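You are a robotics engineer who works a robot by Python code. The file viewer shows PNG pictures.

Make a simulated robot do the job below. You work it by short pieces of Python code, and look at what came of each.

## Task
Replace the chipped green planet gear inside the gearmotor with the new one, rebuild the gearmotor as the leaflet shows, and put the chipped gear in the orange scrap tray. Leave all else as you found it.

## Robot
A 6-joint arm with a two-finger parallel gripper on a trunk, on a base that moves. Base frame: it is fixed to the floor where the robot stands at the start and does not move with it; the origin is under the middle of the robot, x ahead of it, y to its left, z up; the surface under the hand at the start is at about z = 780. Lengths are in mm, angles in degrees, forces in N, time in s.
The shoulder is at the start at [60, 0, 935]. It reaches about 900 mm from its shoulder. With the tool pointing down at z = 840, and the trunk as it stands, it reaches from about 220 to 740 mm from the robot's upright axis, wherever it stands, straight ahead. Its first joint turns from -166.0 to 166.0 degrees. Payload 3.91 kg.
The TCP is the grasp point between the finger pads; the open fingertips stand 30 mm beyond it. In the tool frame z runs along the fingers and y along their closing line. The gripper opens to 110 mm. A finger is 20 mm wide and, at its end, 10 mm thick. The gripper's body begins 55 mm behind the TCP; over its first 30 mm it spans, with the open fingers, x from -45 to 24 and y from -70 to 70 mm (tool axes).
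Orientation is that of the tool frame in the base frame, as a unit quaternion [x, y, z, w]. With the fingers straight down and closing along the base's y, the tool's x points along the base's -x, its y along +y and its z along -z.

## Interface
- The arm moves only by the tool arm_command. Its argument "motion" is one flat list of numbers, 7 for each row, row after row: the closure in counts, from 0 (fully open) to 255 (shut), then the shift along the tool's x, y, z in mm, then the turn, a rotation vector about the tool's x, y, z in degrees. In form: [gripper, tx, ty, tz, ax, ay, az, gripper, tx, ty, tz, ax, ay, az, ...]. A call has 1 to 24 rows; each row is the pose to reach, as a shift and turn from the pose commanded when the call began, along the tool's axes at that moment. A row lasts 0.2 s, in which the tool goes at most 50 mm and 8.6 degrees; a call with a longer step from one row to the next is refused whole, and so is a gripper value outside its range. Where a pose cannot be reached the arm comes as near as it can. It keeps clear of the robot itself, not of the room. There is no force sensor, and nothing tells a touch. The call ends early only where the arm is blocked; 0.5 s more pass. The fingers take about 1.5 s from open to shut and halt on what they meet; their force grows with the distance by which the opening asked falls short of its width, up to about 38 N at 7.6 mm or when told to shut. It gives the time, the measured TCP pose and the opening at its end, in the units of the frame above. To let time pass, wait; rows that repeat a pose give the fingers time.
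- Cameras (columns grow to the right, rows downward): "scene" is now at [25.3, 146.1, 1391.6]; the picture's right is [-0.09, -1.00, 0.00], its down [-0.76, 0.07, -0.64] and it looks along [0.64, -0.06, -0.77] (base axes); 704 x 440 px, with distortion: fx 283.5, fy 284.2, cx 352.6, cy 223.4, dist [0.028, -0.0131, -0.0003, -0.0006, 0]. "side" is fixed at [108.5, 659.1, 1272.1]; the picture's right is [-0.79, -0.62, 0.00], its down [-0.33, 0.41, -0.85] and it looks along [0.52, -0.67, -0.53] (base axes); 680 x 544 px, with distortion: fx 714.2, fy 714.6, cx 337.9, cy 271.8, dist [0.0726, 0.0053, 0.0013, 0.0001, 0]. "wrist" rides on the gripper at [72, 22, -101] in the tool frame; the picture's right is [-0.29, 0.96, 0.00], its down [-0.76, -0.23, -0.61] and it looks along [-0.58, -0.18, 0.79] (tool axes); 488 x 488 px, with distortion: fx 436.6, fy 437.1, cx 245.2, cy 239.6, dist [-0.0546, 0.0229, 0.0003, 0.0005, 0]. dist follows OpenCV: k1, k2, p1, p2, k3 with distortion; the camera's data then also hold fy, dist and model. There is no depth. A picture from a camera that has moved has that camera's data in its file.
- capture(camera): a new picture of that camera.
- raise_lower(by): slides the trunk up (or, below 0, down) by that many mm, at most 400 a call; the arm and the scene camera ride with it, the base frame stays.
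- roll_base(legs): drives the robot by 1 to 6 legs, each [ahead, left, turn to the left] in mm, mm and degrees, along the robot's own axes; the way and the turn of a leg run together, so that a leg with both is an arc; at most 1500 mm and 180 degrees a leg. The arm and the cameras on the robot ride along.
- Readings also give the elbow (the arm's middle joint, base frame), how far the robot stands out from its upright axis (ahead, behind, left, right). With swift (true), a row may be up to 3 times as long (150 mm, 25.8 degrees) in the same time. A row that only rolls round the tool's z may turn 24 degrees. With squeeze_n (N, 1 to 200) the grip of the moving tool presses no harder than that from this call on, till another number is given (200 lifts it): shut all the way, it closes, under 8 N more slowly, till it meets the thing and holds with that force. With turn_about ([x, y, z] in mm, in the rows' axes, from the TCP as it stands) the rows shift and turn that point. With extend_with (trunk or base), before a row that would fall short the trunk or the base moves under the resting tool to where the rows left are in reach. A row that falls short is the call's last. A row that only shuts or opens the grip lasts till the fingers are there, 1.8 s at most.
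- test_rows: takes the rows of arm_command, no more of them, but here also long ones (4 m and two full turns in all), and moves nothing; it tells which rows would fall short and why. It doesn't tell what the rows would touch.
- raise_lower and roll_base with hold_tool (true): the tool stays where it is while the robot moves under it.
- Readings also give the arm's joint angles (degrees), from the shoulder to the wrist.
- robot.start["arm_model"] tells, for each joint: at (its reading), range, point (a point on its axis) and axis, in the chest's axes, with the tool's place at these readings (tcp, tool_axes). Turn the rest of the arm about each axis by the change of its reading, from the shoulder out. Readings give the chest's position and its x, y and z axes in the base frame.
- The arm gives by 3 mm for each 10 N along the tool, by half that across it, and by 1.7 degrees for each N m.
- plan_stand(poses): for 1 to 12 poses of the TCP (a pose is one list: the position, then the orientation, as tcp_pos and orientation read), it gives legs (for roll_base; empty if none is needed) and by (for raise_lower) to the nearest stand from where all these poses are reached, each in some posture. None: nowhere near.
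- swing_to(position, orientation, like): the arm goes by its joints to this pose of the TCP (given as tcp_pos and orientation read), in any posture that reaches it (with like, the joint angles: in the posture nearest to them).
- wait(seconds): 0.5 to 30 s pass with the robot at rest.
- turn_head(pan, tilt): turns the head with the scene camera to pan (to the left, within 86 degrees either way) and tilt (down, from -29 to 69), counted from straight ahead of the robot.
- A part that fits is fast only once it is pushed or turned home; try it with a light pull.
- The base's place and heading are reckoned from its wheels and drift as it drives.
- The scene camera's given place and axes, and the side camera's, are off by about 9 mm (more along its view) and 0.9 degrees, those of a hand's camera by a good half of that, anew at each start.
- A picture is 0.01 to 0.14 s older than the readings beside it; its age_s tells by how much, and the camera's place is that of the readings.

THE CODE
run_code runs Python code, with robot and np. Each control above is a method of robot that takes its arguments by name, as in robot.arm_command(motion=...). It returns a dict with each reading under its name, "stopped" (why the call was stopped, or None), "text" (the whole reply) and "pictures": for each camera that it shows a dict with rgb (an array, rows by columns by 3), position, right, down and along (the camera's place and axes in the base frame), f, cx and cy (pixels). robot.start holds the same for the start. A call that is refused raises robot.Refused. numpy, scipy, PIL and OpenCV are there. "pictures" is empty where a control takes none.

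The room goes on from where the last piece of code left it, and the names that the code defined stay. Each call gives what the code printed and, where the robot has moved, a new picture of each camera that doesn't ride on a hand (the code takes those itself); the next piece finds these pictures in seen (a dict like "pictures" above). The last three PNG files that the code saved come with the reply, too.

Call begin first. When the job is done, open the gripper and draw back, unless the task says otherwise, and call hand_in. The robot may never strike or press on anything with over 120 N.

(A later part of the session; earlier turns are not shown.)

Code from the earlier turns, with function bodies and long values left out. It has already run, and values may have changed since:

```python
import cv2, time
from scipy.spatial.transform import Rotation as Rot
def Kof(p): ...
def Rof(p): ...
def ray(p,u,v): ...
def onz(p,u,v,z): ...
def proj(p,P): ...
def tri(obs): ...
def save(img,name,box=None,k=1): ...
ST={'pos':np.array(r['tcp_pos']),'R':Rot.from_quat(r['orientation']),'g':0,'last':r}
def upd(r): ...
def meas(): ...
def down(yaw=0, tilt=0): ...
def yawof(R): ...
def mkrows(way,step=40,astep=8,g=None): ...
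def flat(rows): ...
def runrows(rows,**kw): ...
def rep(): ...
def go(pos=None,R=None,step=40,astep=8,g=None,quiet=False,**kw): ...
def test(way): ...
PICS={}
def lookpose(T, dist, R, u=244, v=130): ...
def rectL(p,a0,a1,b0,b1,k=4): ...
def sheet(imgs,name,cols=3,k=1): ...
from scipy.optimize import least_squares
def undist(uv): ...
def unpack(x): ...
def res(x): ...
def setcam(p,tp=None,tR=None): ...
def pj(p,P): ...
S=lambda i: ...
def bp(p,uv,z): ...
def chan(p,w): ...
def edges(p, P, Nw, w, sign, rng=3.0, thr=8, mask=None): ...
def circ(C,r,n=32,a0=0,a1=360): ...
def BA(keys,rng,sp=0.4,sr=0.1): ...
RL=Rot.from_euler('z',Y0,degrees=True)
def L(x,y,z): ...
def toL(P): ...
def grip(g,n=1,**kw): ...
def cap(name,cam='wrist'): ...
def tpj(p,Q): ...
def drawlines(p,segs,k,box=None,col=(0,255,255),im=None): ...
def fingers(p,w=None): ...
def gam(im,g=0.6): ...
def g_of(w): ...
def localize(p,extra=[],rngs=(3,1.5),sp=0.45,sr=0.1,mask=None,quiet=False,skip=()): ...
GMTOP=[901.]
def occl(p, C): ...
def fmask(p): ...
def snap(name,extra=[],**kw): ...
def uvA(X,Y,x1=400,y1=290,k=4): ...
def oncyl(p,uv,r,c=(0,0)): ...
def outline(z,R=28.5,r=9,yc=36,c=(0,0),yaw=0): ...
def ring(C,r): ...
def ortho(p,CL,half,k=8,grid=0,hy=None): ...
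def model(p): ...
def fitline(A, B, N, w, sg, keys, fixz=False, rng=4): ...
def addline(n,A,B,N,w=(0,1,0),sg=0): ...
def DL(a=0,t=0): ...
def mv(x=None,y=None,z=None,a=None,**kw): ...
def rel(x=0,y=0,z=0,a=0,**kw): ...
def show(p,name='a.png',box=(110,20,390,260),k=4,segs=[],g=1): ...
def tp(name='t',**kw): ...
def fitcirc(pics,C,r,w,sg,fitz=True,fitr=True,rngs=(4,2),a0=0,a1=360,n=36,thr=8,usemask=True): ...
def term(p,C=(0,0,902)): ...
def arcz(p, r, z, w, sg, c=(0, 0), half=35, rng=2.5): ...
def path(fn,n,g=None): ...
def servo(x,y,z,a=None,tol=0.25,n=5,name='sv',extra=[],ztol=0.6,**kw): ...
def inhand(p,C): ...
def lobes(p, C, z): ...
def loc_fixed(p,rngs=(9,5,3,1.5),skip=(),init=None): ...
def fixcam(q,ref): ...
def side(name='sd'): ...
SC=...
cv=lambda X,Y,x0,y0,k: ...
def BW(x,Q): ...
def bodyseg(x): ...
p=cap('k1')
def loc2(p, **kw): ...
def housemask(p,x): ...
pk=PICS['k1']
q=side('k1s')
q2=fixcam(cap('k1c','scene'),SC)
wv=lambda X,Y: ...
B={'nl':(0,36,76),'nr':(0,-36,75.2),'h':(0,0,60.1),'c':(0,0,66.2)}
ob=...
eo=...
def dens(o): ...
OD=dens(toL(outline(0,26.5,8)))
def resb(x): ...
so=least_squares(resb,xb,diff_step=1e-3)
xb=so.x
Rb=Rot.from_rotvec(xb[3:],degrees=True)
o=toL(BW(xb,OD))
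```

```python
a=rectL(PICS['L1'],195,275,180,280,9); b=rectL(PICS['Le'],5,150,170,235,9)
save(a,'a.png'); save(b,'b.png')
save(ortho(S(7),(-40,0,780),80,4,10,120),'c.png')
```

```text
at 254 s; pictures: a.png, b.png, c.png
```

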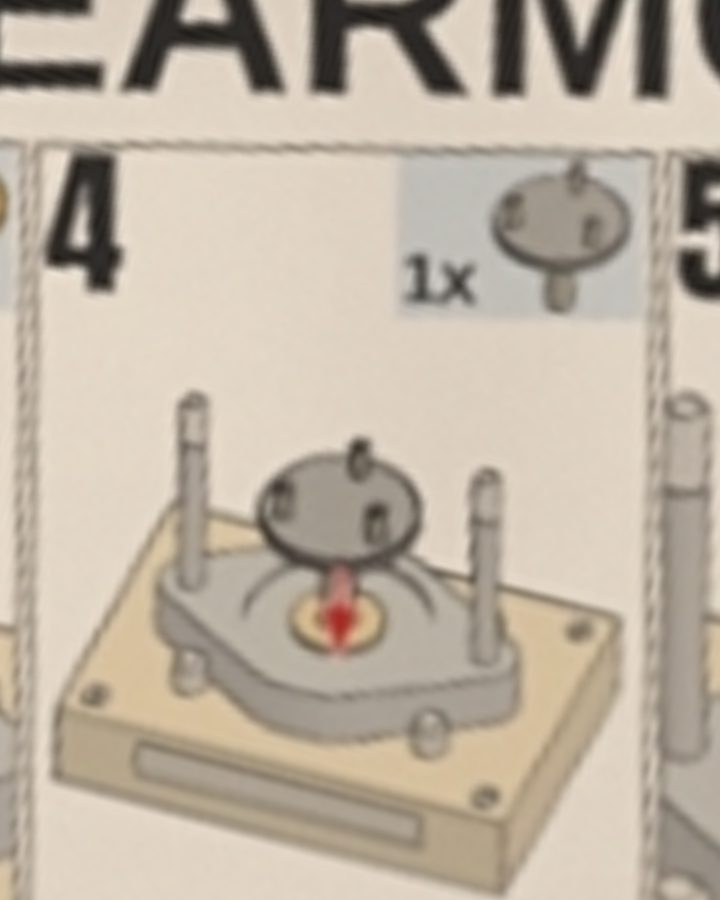

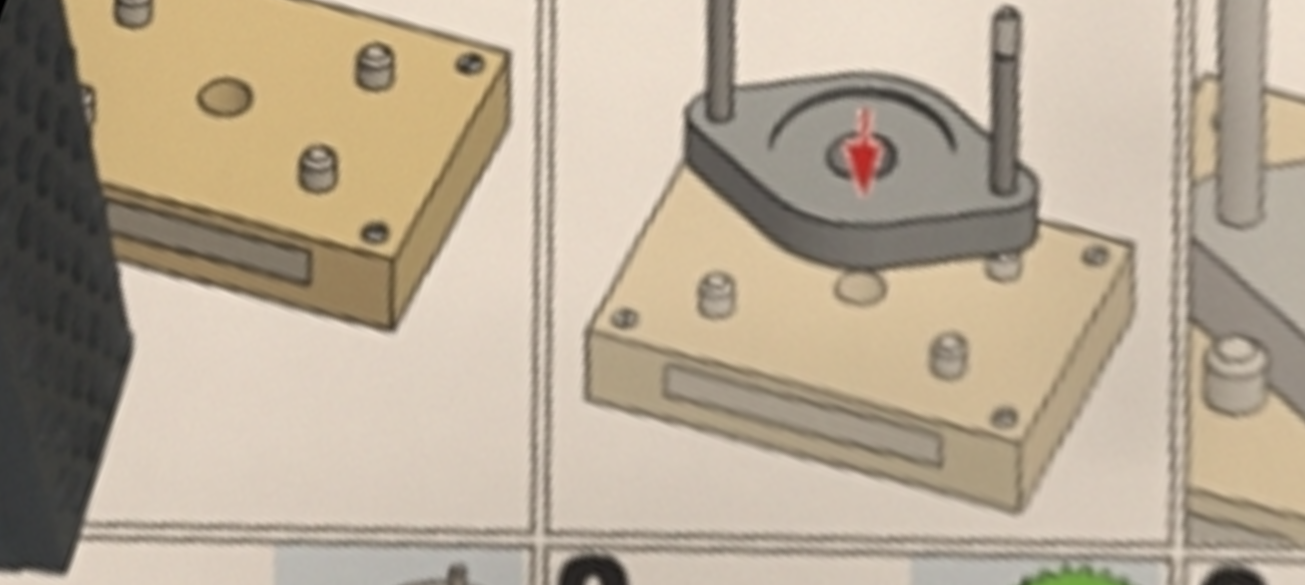

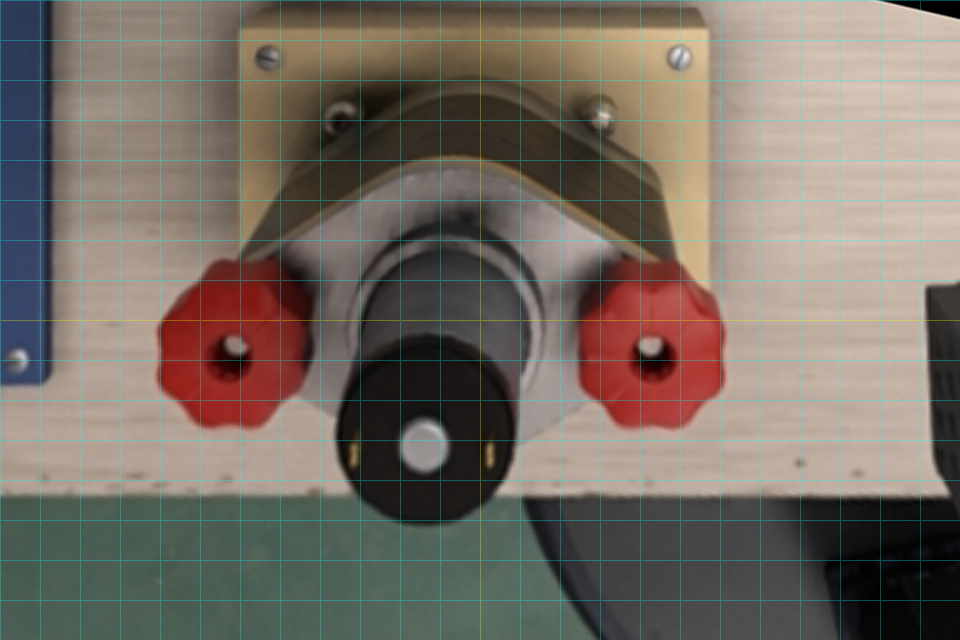

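```python
PIV=L(-24.1,4.6,800.4); dd_=RL.apply([0.62,-0.785,0]); KAX=np.cross([0,0,1.],dd_); KAX/=np.linalg.norm(KAX)
def rollback(deg,step=1.0,dz=0):
    n=int(np.ceil(abs(deg)/step)); rows=[]; p0,R0=ST['pos'].copy(),ST['R']
    for i in range(1,n+1):
        Q=Rot.from_rotvec(KAX*deg*i/n,degrees=True); rows.append((PIV+Q.apply(p0-PIV)+[0,0,dz*i/n],Q*R0,ST['g']))
    return rows
full=rollback(28,7); print(robot.test_rows(motion=flat(full))['text'], toL(full[-1][0]))
def defl():
    p,R=meas(); print('defl L',RL.inv().apply(p-ST['pos'])-[0.2,0.45,0.3],'rot',RL.inv().apply((R*ST['R'].inv()).as_rotvec(degrees=True)))
rel(z=-2.5,step=0.9,quiet=True); defl(); pA=cap('k2'); qA=side()
runrows(rollback(4)); defl(); pB=cap('k3'); qB=side()
sheet([gam(p['rgb'][40:300,90:350][::-1,::-1]) for p in (PICS['k1'],pA,pB)],'a.png',3,2.3)
sheet([p['rgb'][300:440,320:480] for p in (PICS['k1s'],qA,qB)],'b.png',3,3.6)
```

```text
every row is in reach [ 31.23  -3.37 897.08]
defl L [-0.75  1.18  4.  ] rot [ 0.29  0.36 -0.62]
defl L [0.07 1.29 3.98] rot [ 0.27  0.52 -0.46]
at 256 s; pictures: scene, side, a.png, b.png
```

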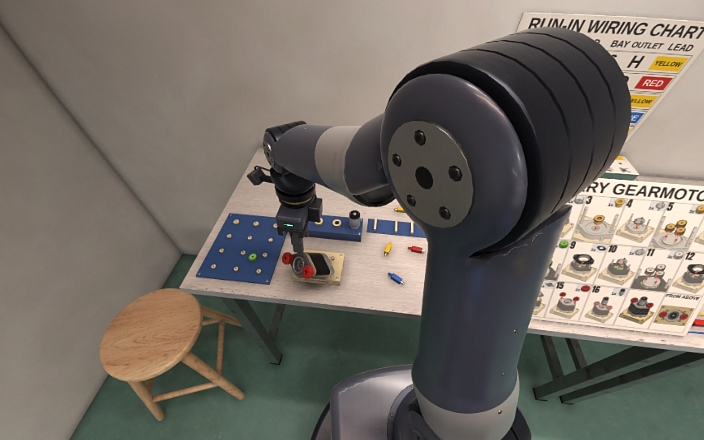

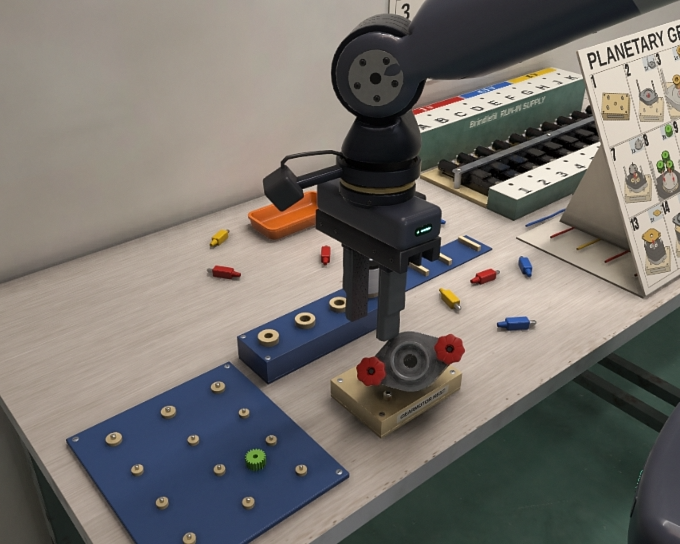

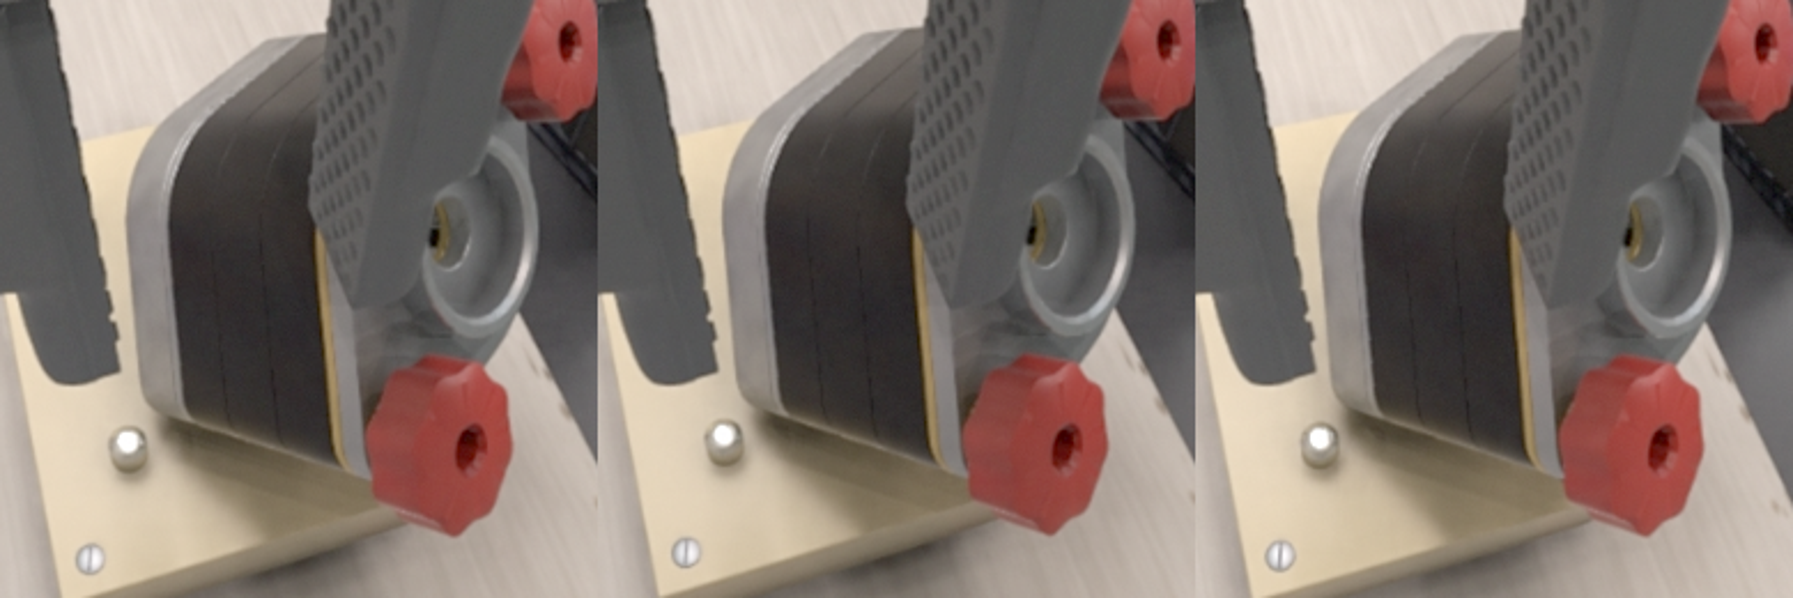

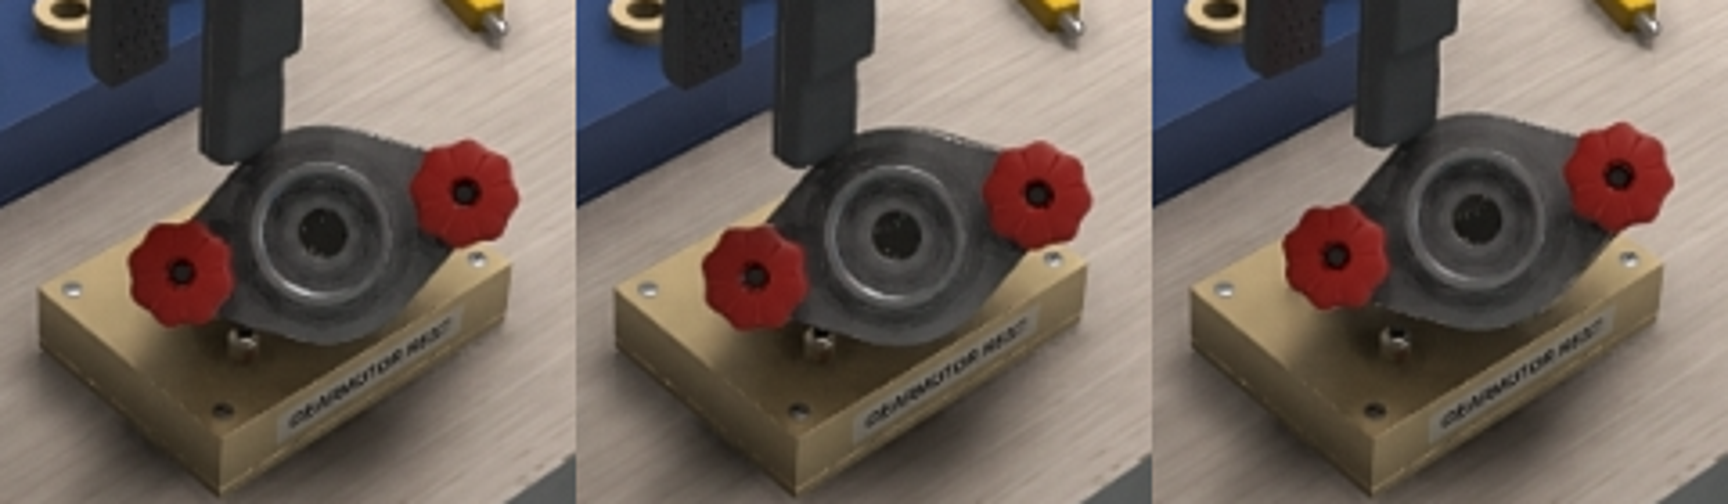

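```python
tot=4; ws=[];ss=[]
for dgr in (6,5,5):
    runrows(rollback(dgr)); tot+=dgr; print(tot,end=' '); defl(); ws.append(cap('k4_%d'%tot)); ss.append(side('k4s_%d'%tot))
    e=RL.inv().apply(meas()[0]-ST['pos'])-[0.2,0.45,0.3]
    if e[2]<2 or np.hypot(e[0],e[1])>3.2: break
sheet([gam(p['rgb'][40:300,90:350][::-1,::-1]) for p in ws],'a.png',3,2.3)
sheet([p['rgb'][290:430,320:480] for p in ss],'b.png',3,3.6)
```

```text
10 defl L [0.01 1.44 4.19] rot [ 0.43  0.56 -0.58]
15 defl L [0.94 0.82 4.49] rot [ 0.21  0.42 -0.39]
20 defl L [0.14 0.4  5.67] rot [ 0.06  0.4  -0.37]
at 261 s; pictures: scene, side, a.png, b.png
```

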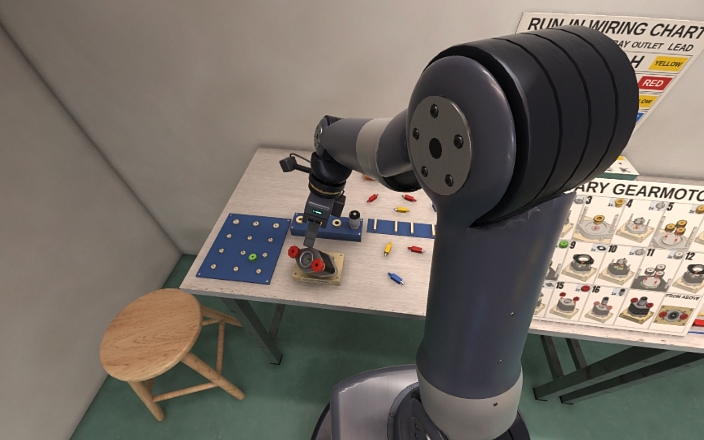

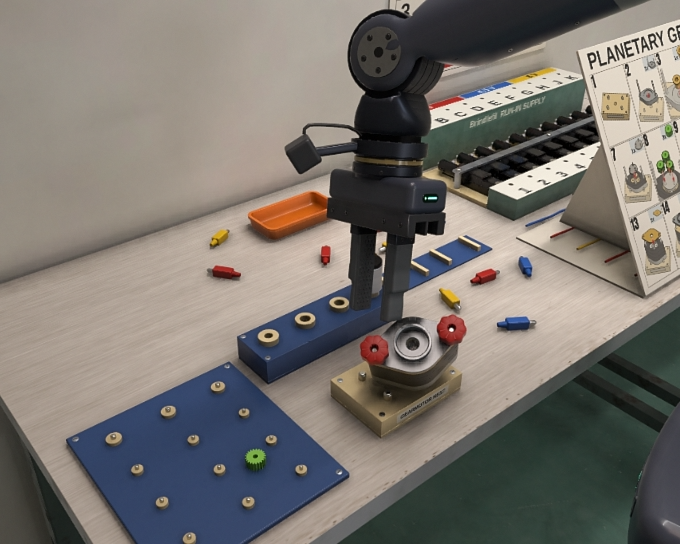

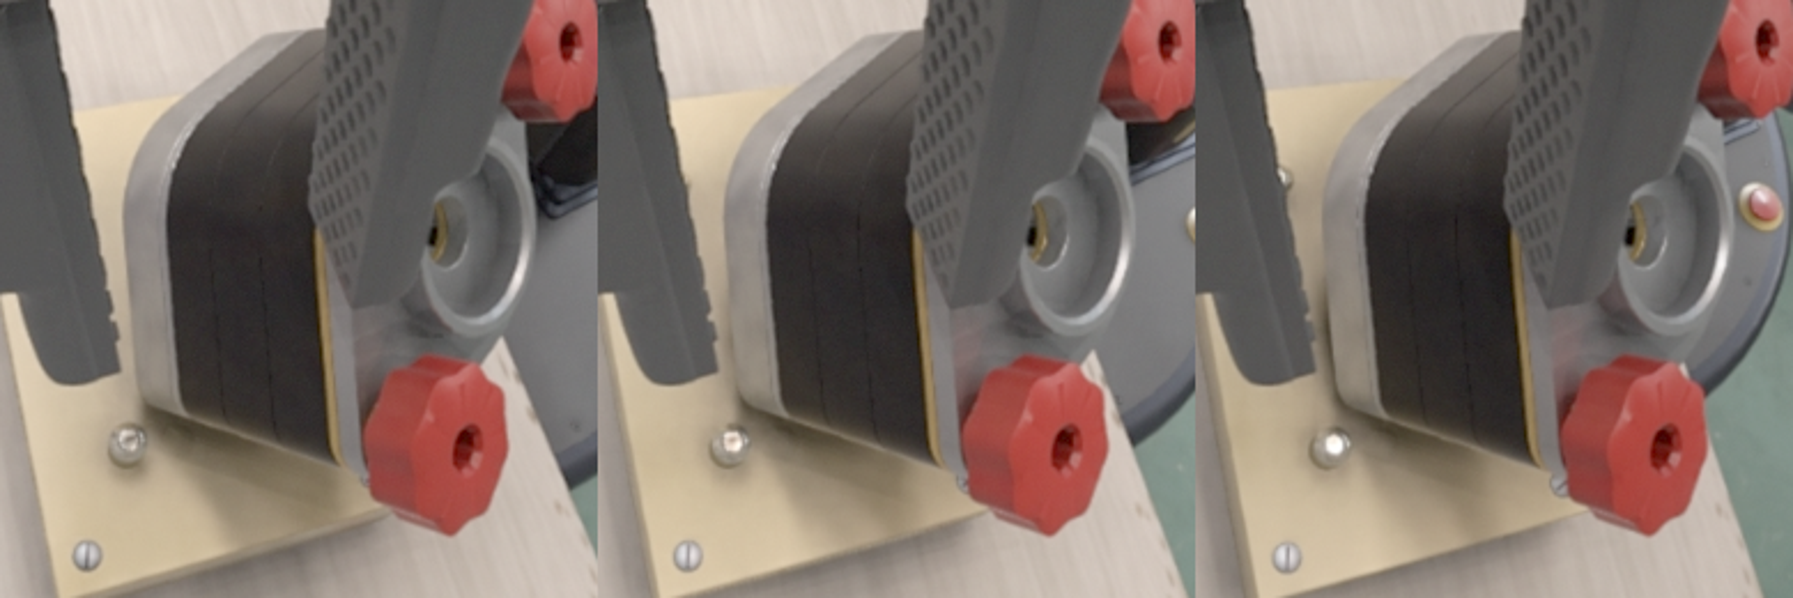

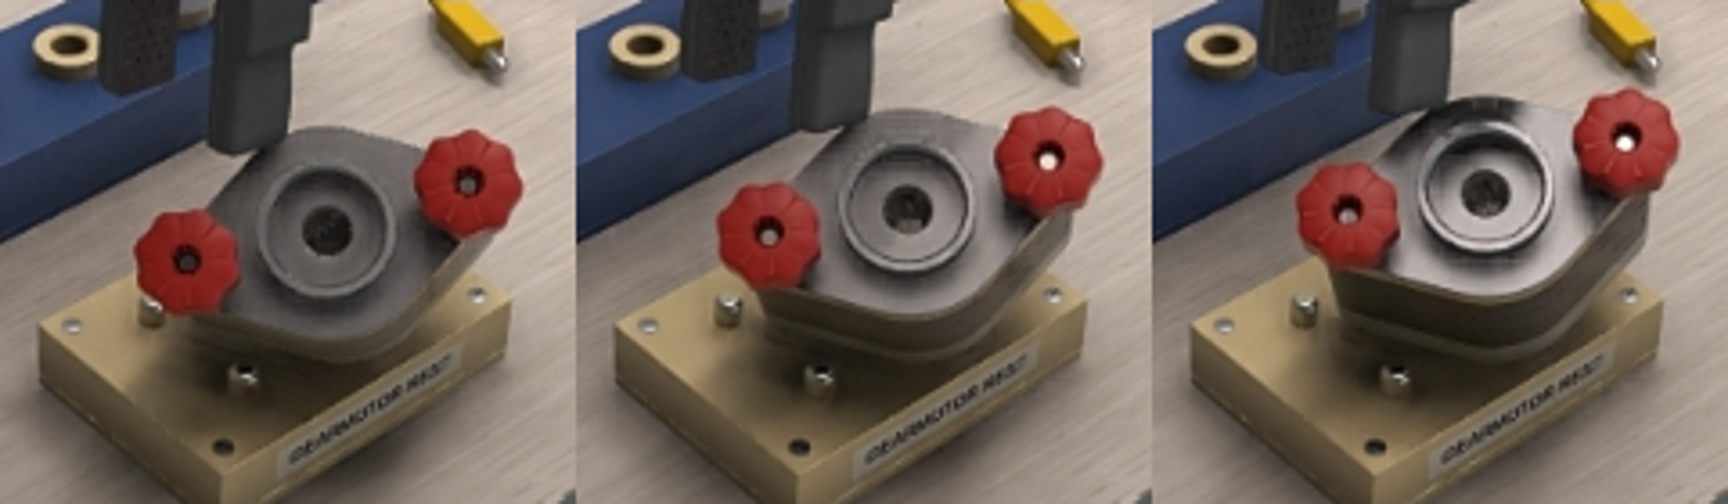

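```python
ws=[];ss=[]
for dgr,dz in ((3,1),(2.5,0.5),(2.5,0.5)):
    runrows(rollback(dgr,dz=dz)); tot+=dgr; print(tot,end=' '); defl(); ws.append(cap('k4_%d'%tot)); ss.append(side('k4s_%d'%tot))
    e=RL.inv().apply(meas()[0]-ST['pos'])-[0.2,0.45,0.3]
    if e[2]<2 or e[2]>6.3 or np.hypot(e[0],e[1])>2.5: break
sheet([gam(p['rgb'][40:300,90:350][::-1,::-1]) for p in ws],'a.png',3,2.3)
sheet([p['rgb'][290:430,320:480] for p in ss],'b.png',3,3.6)
```

```text
23 defl L [ 1.64 -0.44  3.86] rot [-0.26  0.64 -0.1 ]
25.5 defl L [1.85 1.6  4.5 ] rot [-0.07  0.51 -0.19]
28.0 defl L [-0.31  0.61  4.23] rot [ 0.27  0.77 -0.35]
at 263 s; pictures: scene, side, a.png, b.png
```

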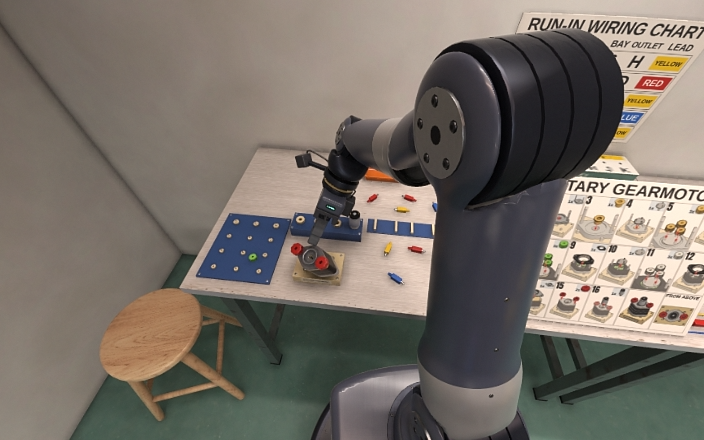

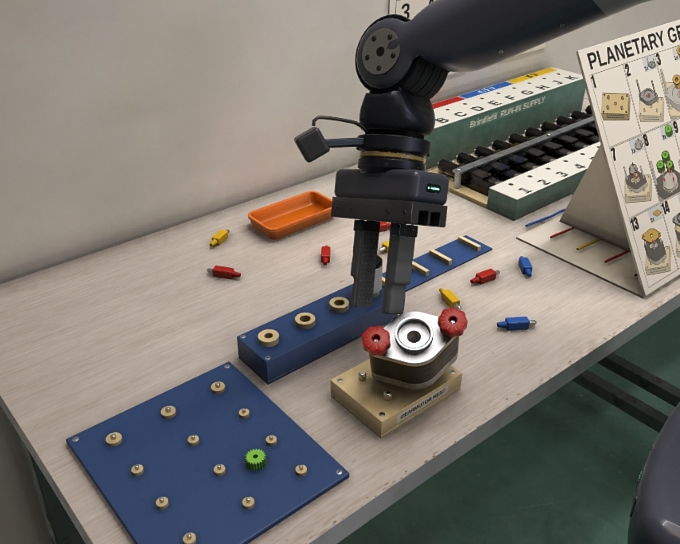

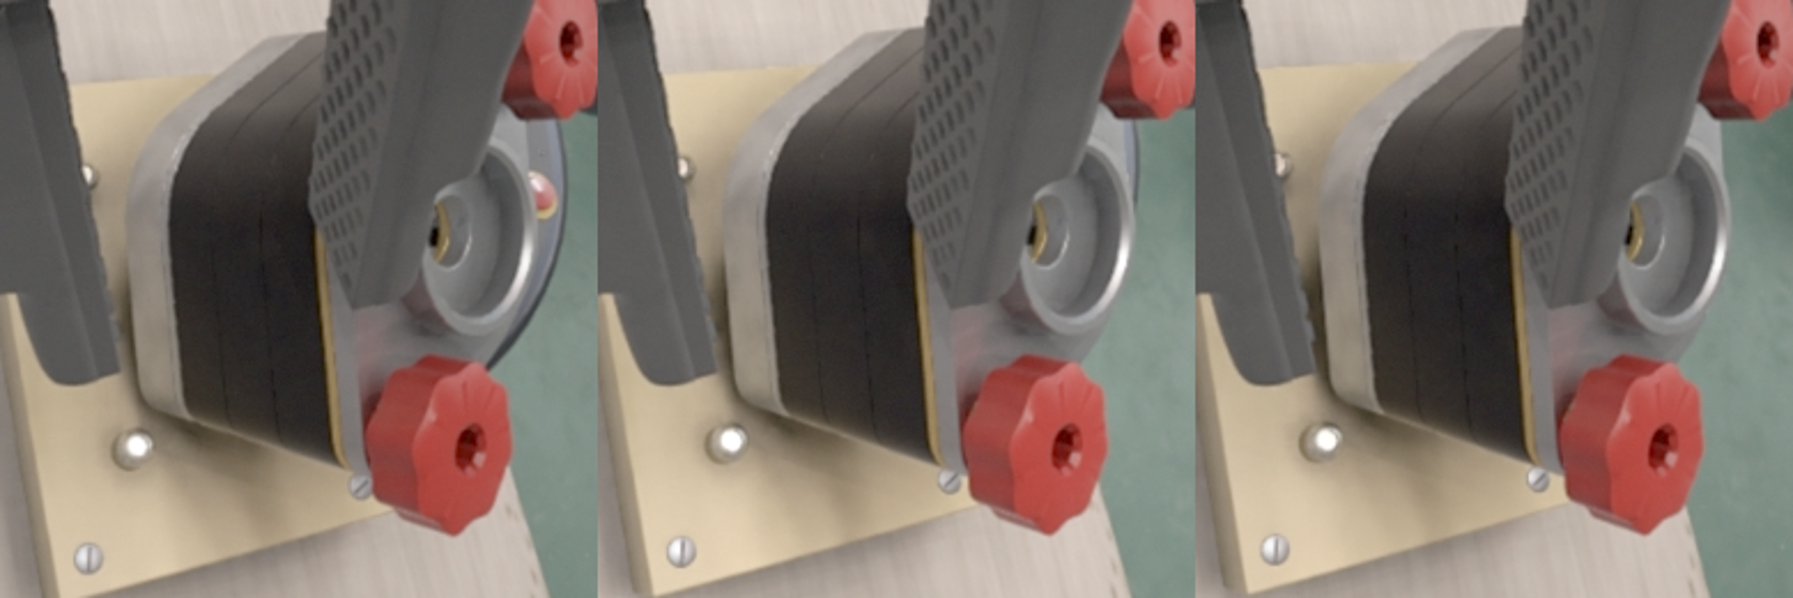

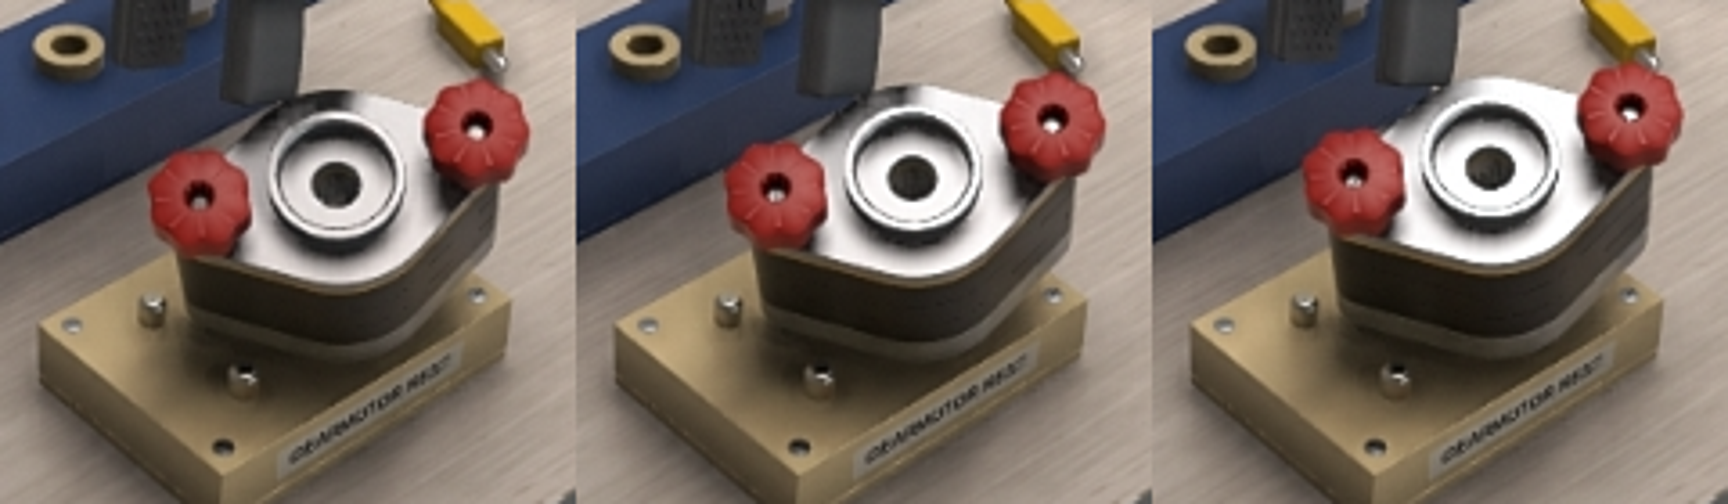

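```python
ss=[]
for dz in (3,1.5,2,4):
    rel(z=dz,step=0.5,quiet=True); upd(robot.wait(seconds=0.5)); defl(); ss.append(side())
sheet([p['rgb'][280:430,320:480] for p in ss],'b.png',2,4)
```

```text
defl L [-0.2   0.12  1.63] rot [-0.03  0.55 -0.25]
defl L [0.8  0.66 0.43] rot [-0.1   0.11  0.19]
defl L [-0.14  0.75 -0.47] rot [-0.1   0.11  0.19]
defl L [ 0.58  0.3  -0.77] rot [-0.1   0.11  0.19]
at 270 s; pictures: scene, side, b.png
```

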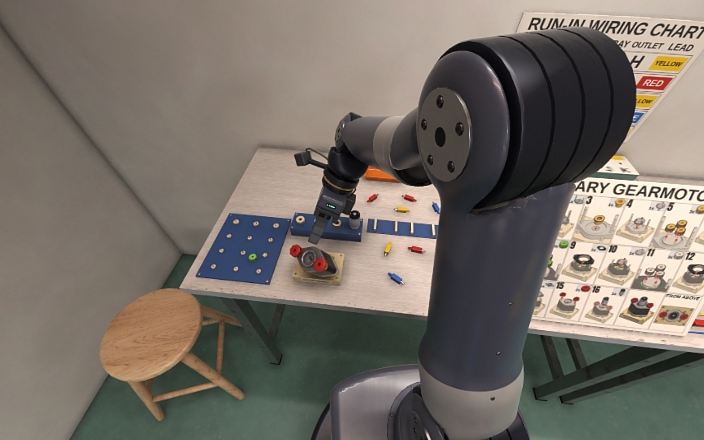

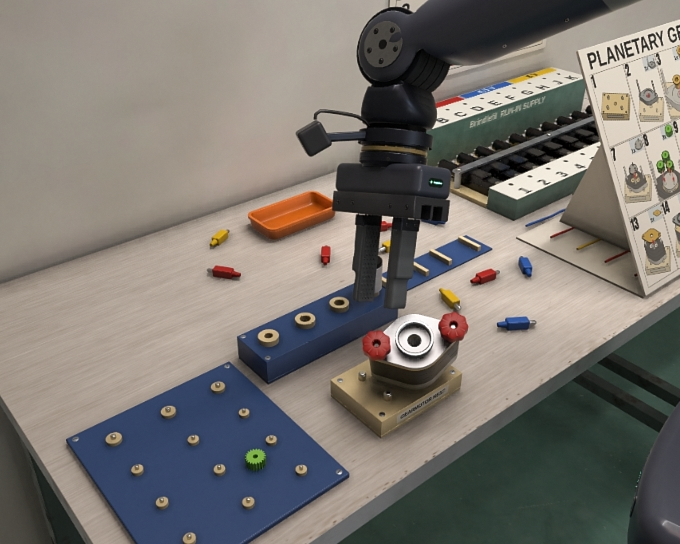

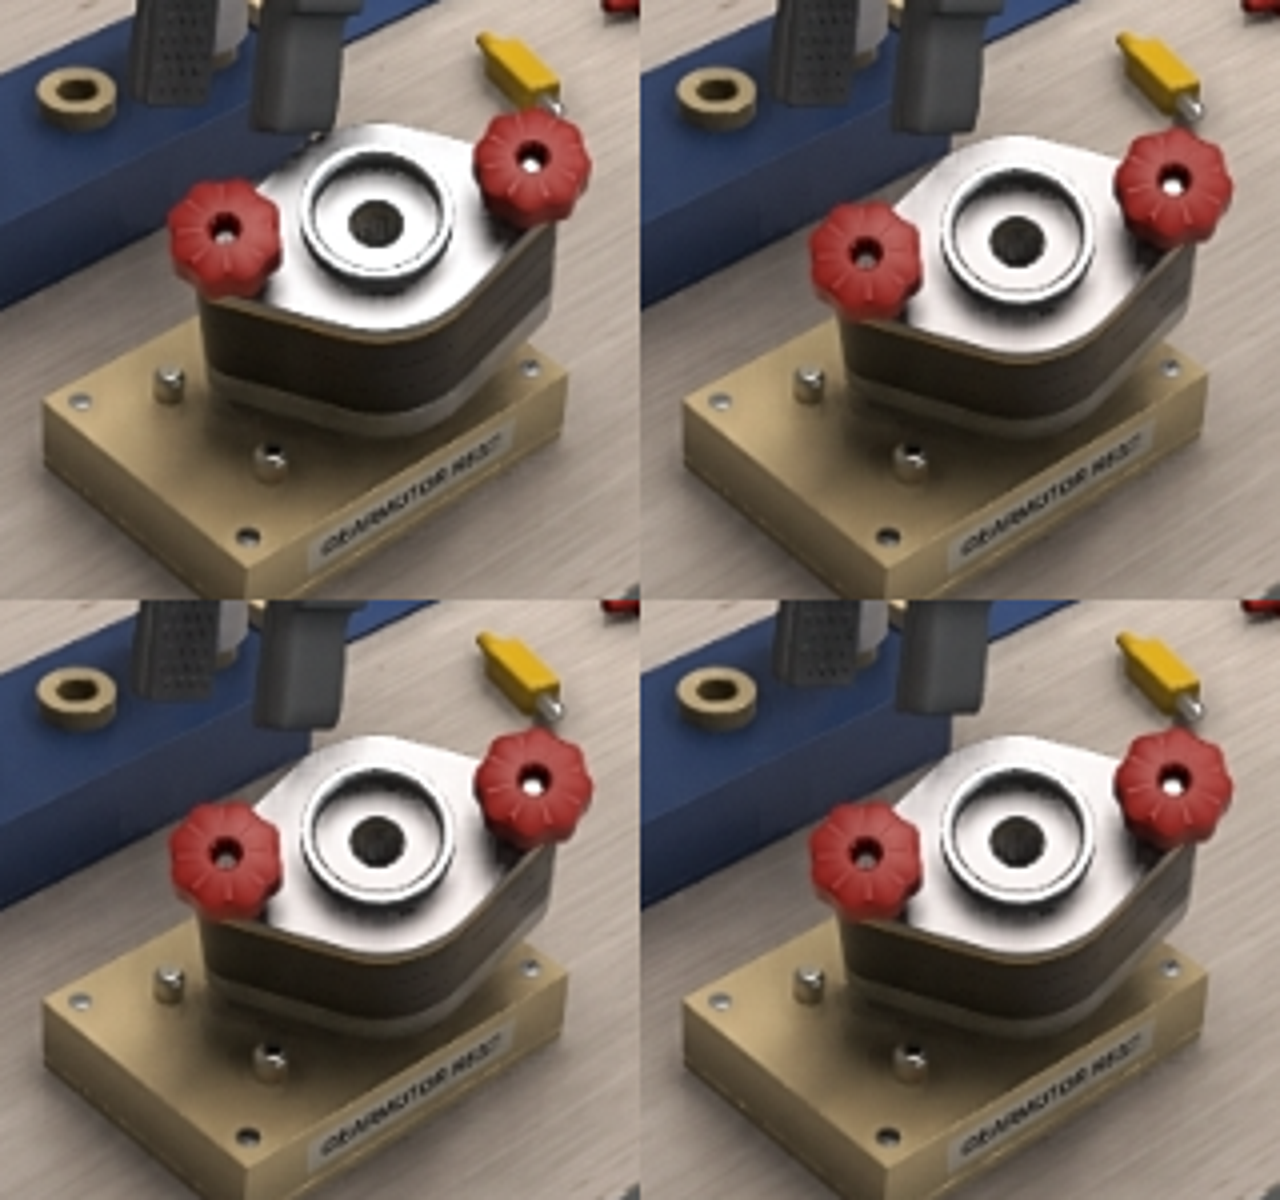

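```python
rel(z=45,step=10,quiet=True); go(L(0,10,975),DL(-90),quiet=True); grip(0)
GMTOP[0]=880
mv(-10,20,960,-90,quiet=True); pa=snap('k10')
mv(-25,0,960,0,quiet=True); pb=snap('k11')
mv(-20,-20,960,90,quiet=True); pc=snap('k12')
mv(0,0,960,170,quiet=True); pd=snap('k13')
ns=[PICS[k] for k in ('n0','n1','n2')]
print('collar',fitcirc(ns,(0,0,867),16.2,(0,1,0),0,rngs=(2,1.5),n=60)); print('hole',fitcirc(ns,(0,0,861),6,(0,1,0),-1,rngs=(3,1.5)))
sheet([gam(p['rgb'][0:260,110:390][::-1,::-1],0.8) for p in (pa,pb,pc,pd)],'a.png',2,3)
sheet([gam(ortho(p,(0,0,867),22,12,5)) for p in ns],'b.png',3)
```

```text
loc: tcpL [ -9.67  19.76 960.46] dL [ 0.33 -0.24  0.46] drot [-0.04 -0.04  0.08] sd [0.25 0.25 0.35] rms 0.30 33 N2 n-x n+x n+y 
loc: tcpL [-24.91   0.51 960.08] dL [0.09 0.51 0.08] drot [-0.09  0.   -0.15] sd [0.17 0.14 0.2 ] rms 0.42 255 B3 C1 C2 C3 K1 K2 K4 N2 n-x n+y n-y r 
loc: tcpL [-19.78 -19.93 960.  ] dL [0.22 0.07 0.  ] drot [ 0.    0.11 -0.15] sd [0.16 0.14 0.14] rms 0.42 226 B3 B4 C3 G K2 N3 P02 P12 P22 P32 n-x n+x n-y 
loc: tcpL [ -0.22   0.18 960.53] dL [-0.22  0.18  0.53] drot [ 0.13  0.06 -0.06] sd [0.22 0.17 0.26] rms 0.39 124 B4 G N1 P22 P31 P32 n+x n+y n-y 
collar (array([  0.35,  -0.15, 865.62,  16.21]), 72, np.float64(1.11))
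hole (array([ -0.03,   0.22, 860.62,   6.29]), 99, np.float64(0.62))
at 285 s; pictures: scene, side, a.png, b.png
```

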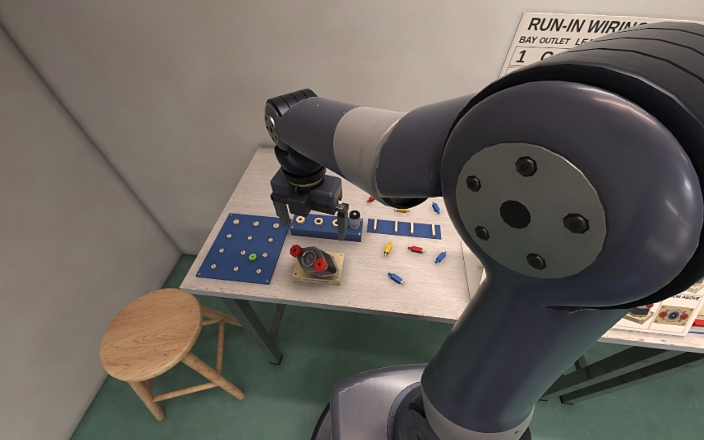

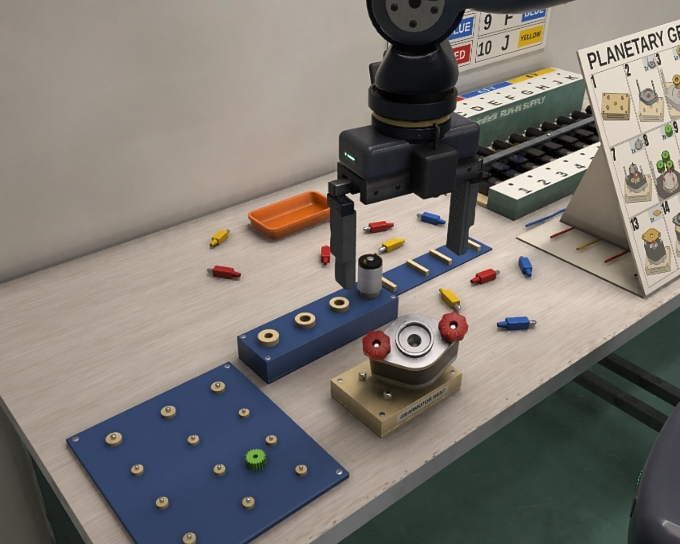

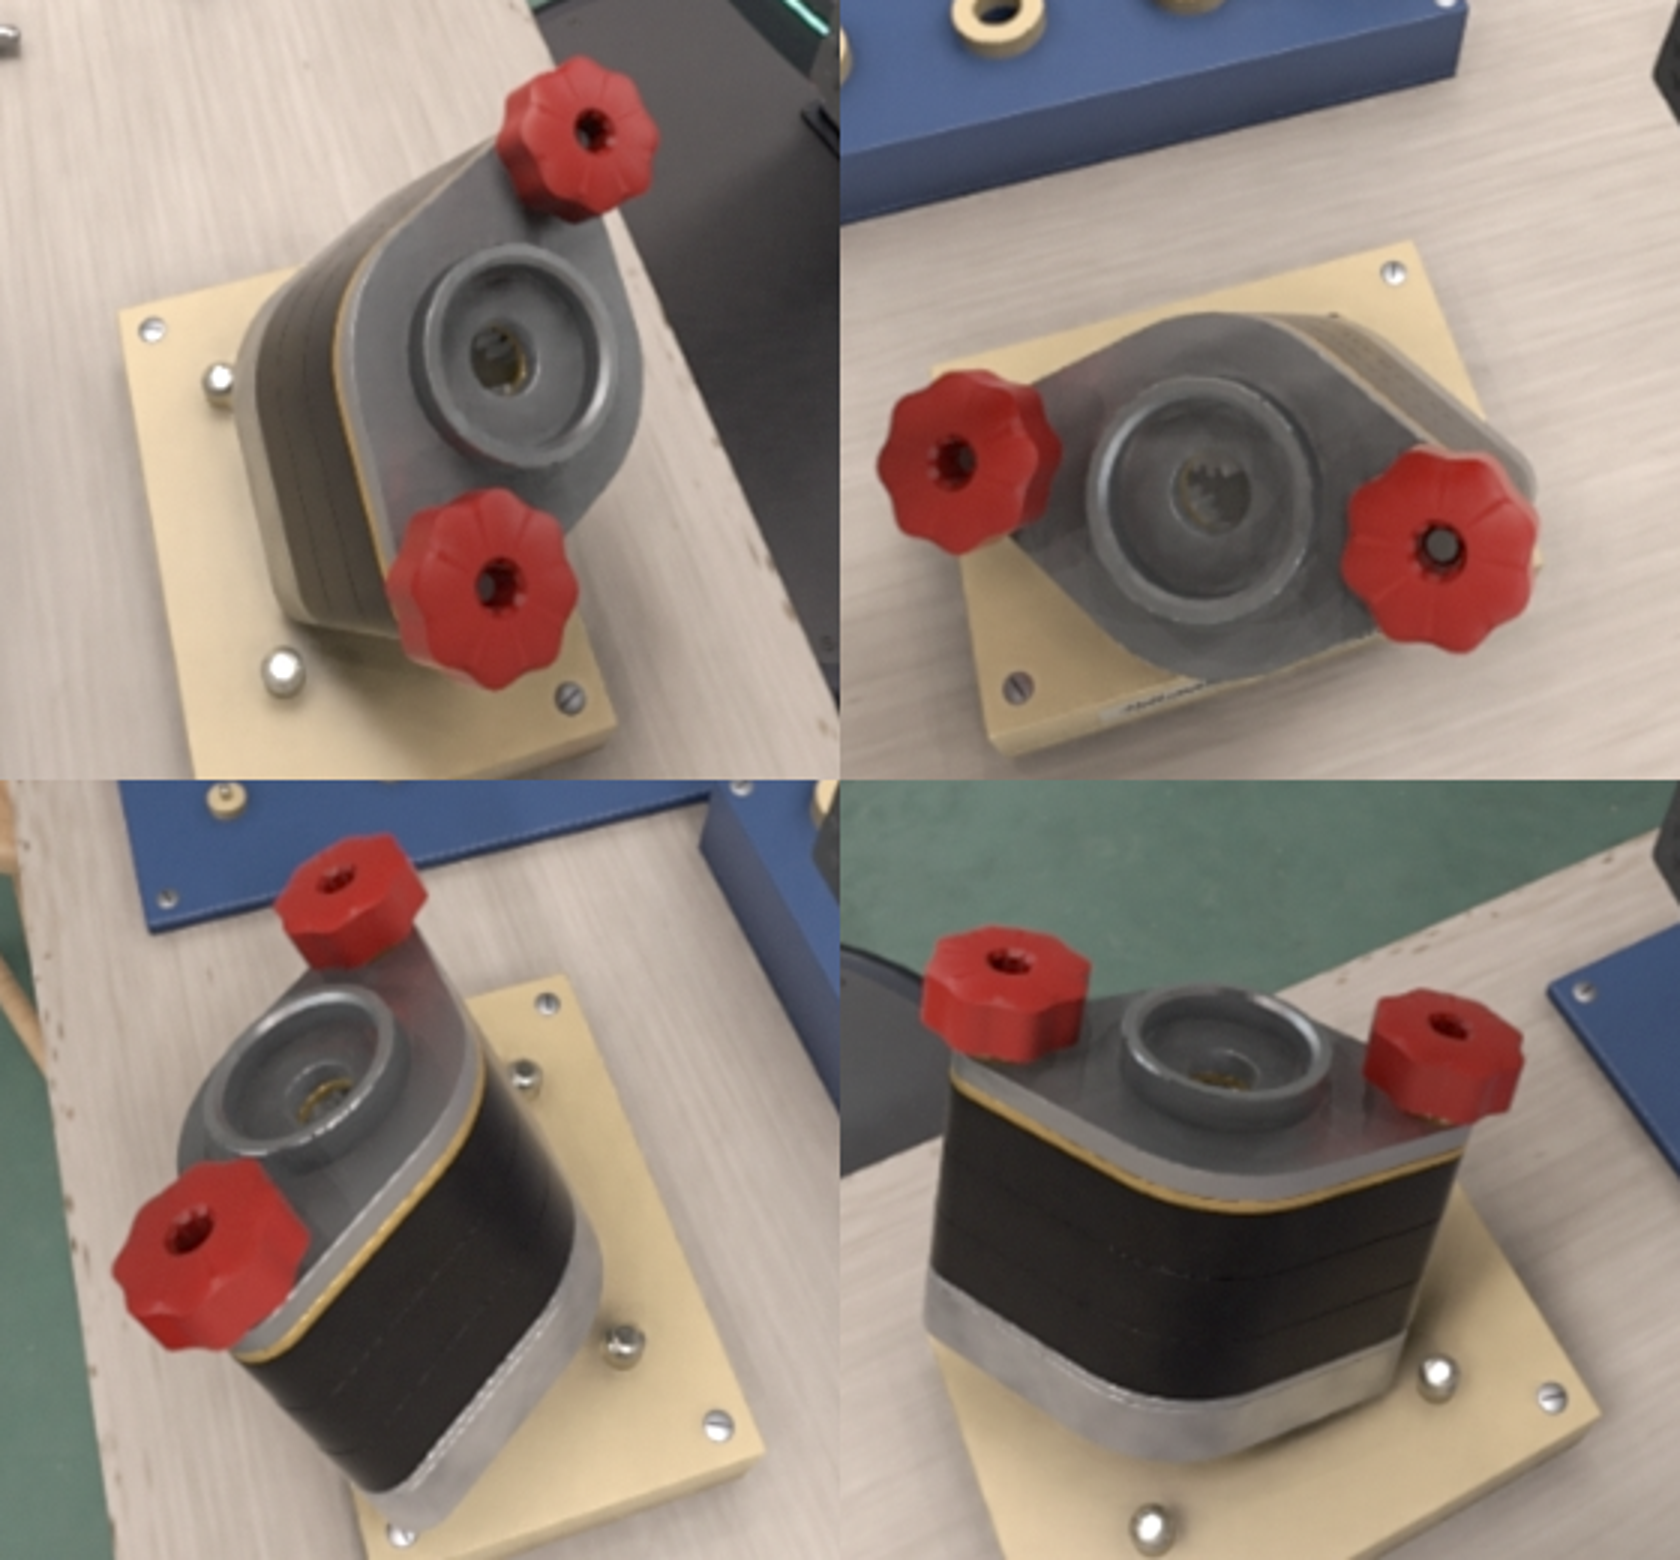

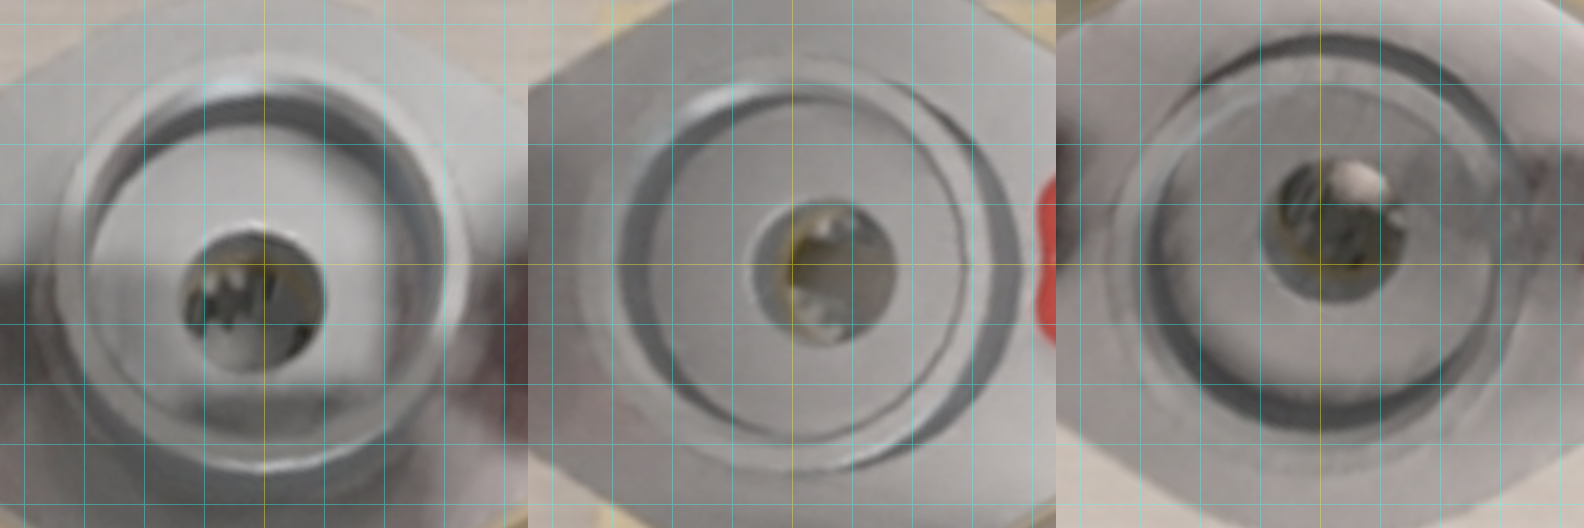

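```python
wv=lambda X,Y:uvA(X%840,Y%780,390,260,3)
B={'nl':(0,36,76.2),'nr':(0,-36,75.4),'h':(0,0,60.3),'c':(0,0,66.8)}
ob=[(pa,'nr',wv(595,131)),(pa,'nl',wv(500,583)),(pa,'h',wv(503,361)),(pa,'c',wv(519,355)),
(pb,'nl',wv(952,462)),(pb,'nr',wv(1440,549)),(pb,'h',wv(1212,491)),(pb,'c',wv(1200,501)),
(pc,'nl',wv(337,879)),(pc,'nr',wv(189,1231)),(pc,'c',wv(300,1073)),(pd,'nr',wv(1010,963)),(pd,'nl',wv(1449,1026)),(pd,'c',wv(1226,1043))]
eo=[(pd,0,wv(*a)) for a in [(1000,1378),(1100,1443),(1200,1461),(1320,1421)]]+[(pc,0,wv(*a)) for a in [(602,1280),(540,1396),(470,1482)]]+[(pa,0,wv(*a)) for a in [(236,400),(255,510),(272,585)]]
so=least_squares(resb,np.r_[-10,-14,812,-20,-20,-25],diff_step=1e-3); xb=so.x; print(xb,so.fun.round(1))
Rb=Rot.from_rotvec(xb[3:],degrees=True); print('axes',Rb.as_matrix().T,'tilt',np.degrees(np.arccos(Rb.as_matrix()[2,2])))
o=toL(BW(xb,OD)); print('low',o[o[:,2].argmin()], 'shaft L',(xb[2]-800.3-4*np.sqrt(1-Rb.as_matrix()[2,2]**2))/Rb.as_matrix()[2,2])
sheet([drawlines(p,[pj(p,o) for o in bodyseg(xb)],3,(110,0,390,260))[::-1,::-1] for p in (pa,pb,pc,pd)],'a.png',2)
mv(0,0,970,80,quiet=True); mv(108,48,960,0,quiet=True); grip(255)
mv(108,48,846,step=20,quiet=True)
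for z in (843,841,840,839,838,837):
    mv(z=z,step=1,quiet=True); p=snap('t',quiet=True,rngs=(5,3,1.5),sp=1.5); print(z,toL(p['etp']),meas()[0][2])
    if toL(p['etp'])[2]>z+2: break
mv(z=900,step=15,quiet=True)
```

```text
[ -8.35 -14.47 812.51 -16.53 -24.68 -27.57] [ 0.2 -0.8 -0.2 -1.9 -0.2  1.3 -1.3  1.2  0.3  0.8  0.8 -1.1 -0.7 -0.4 -0.4  1.3 -0.1  0.4 -0.5 -1.   0.1  0.6 -0.2 -0.7 -0.7 -0.2  0.4  0.   0.7
  0.3  0.6  1.   1.1  0.2  1.   0.3  0.1  0.4]
axes [[ 0.8  -0.38  0.46]
 [ 0.5   0.85 -0.17]
 [-0.33  0.36  0.87]] tilt 29.406574555284568
low [-23.38   3.06 799.5 ] shaft L 11.761323524427372
843 [108.03  48.33 842.56] 843.1
841 [108.27  47.96 840.39] 840.5
840 [107.94  47.93 840.33] 840.3
839 [107.6   48.45 839.77] 840.1
838 [107.57  48.48 839.82] 840.1
837 [107.61  48.42 839.75] 840.1
at 301 s; pictures: scene, side, a.png
```

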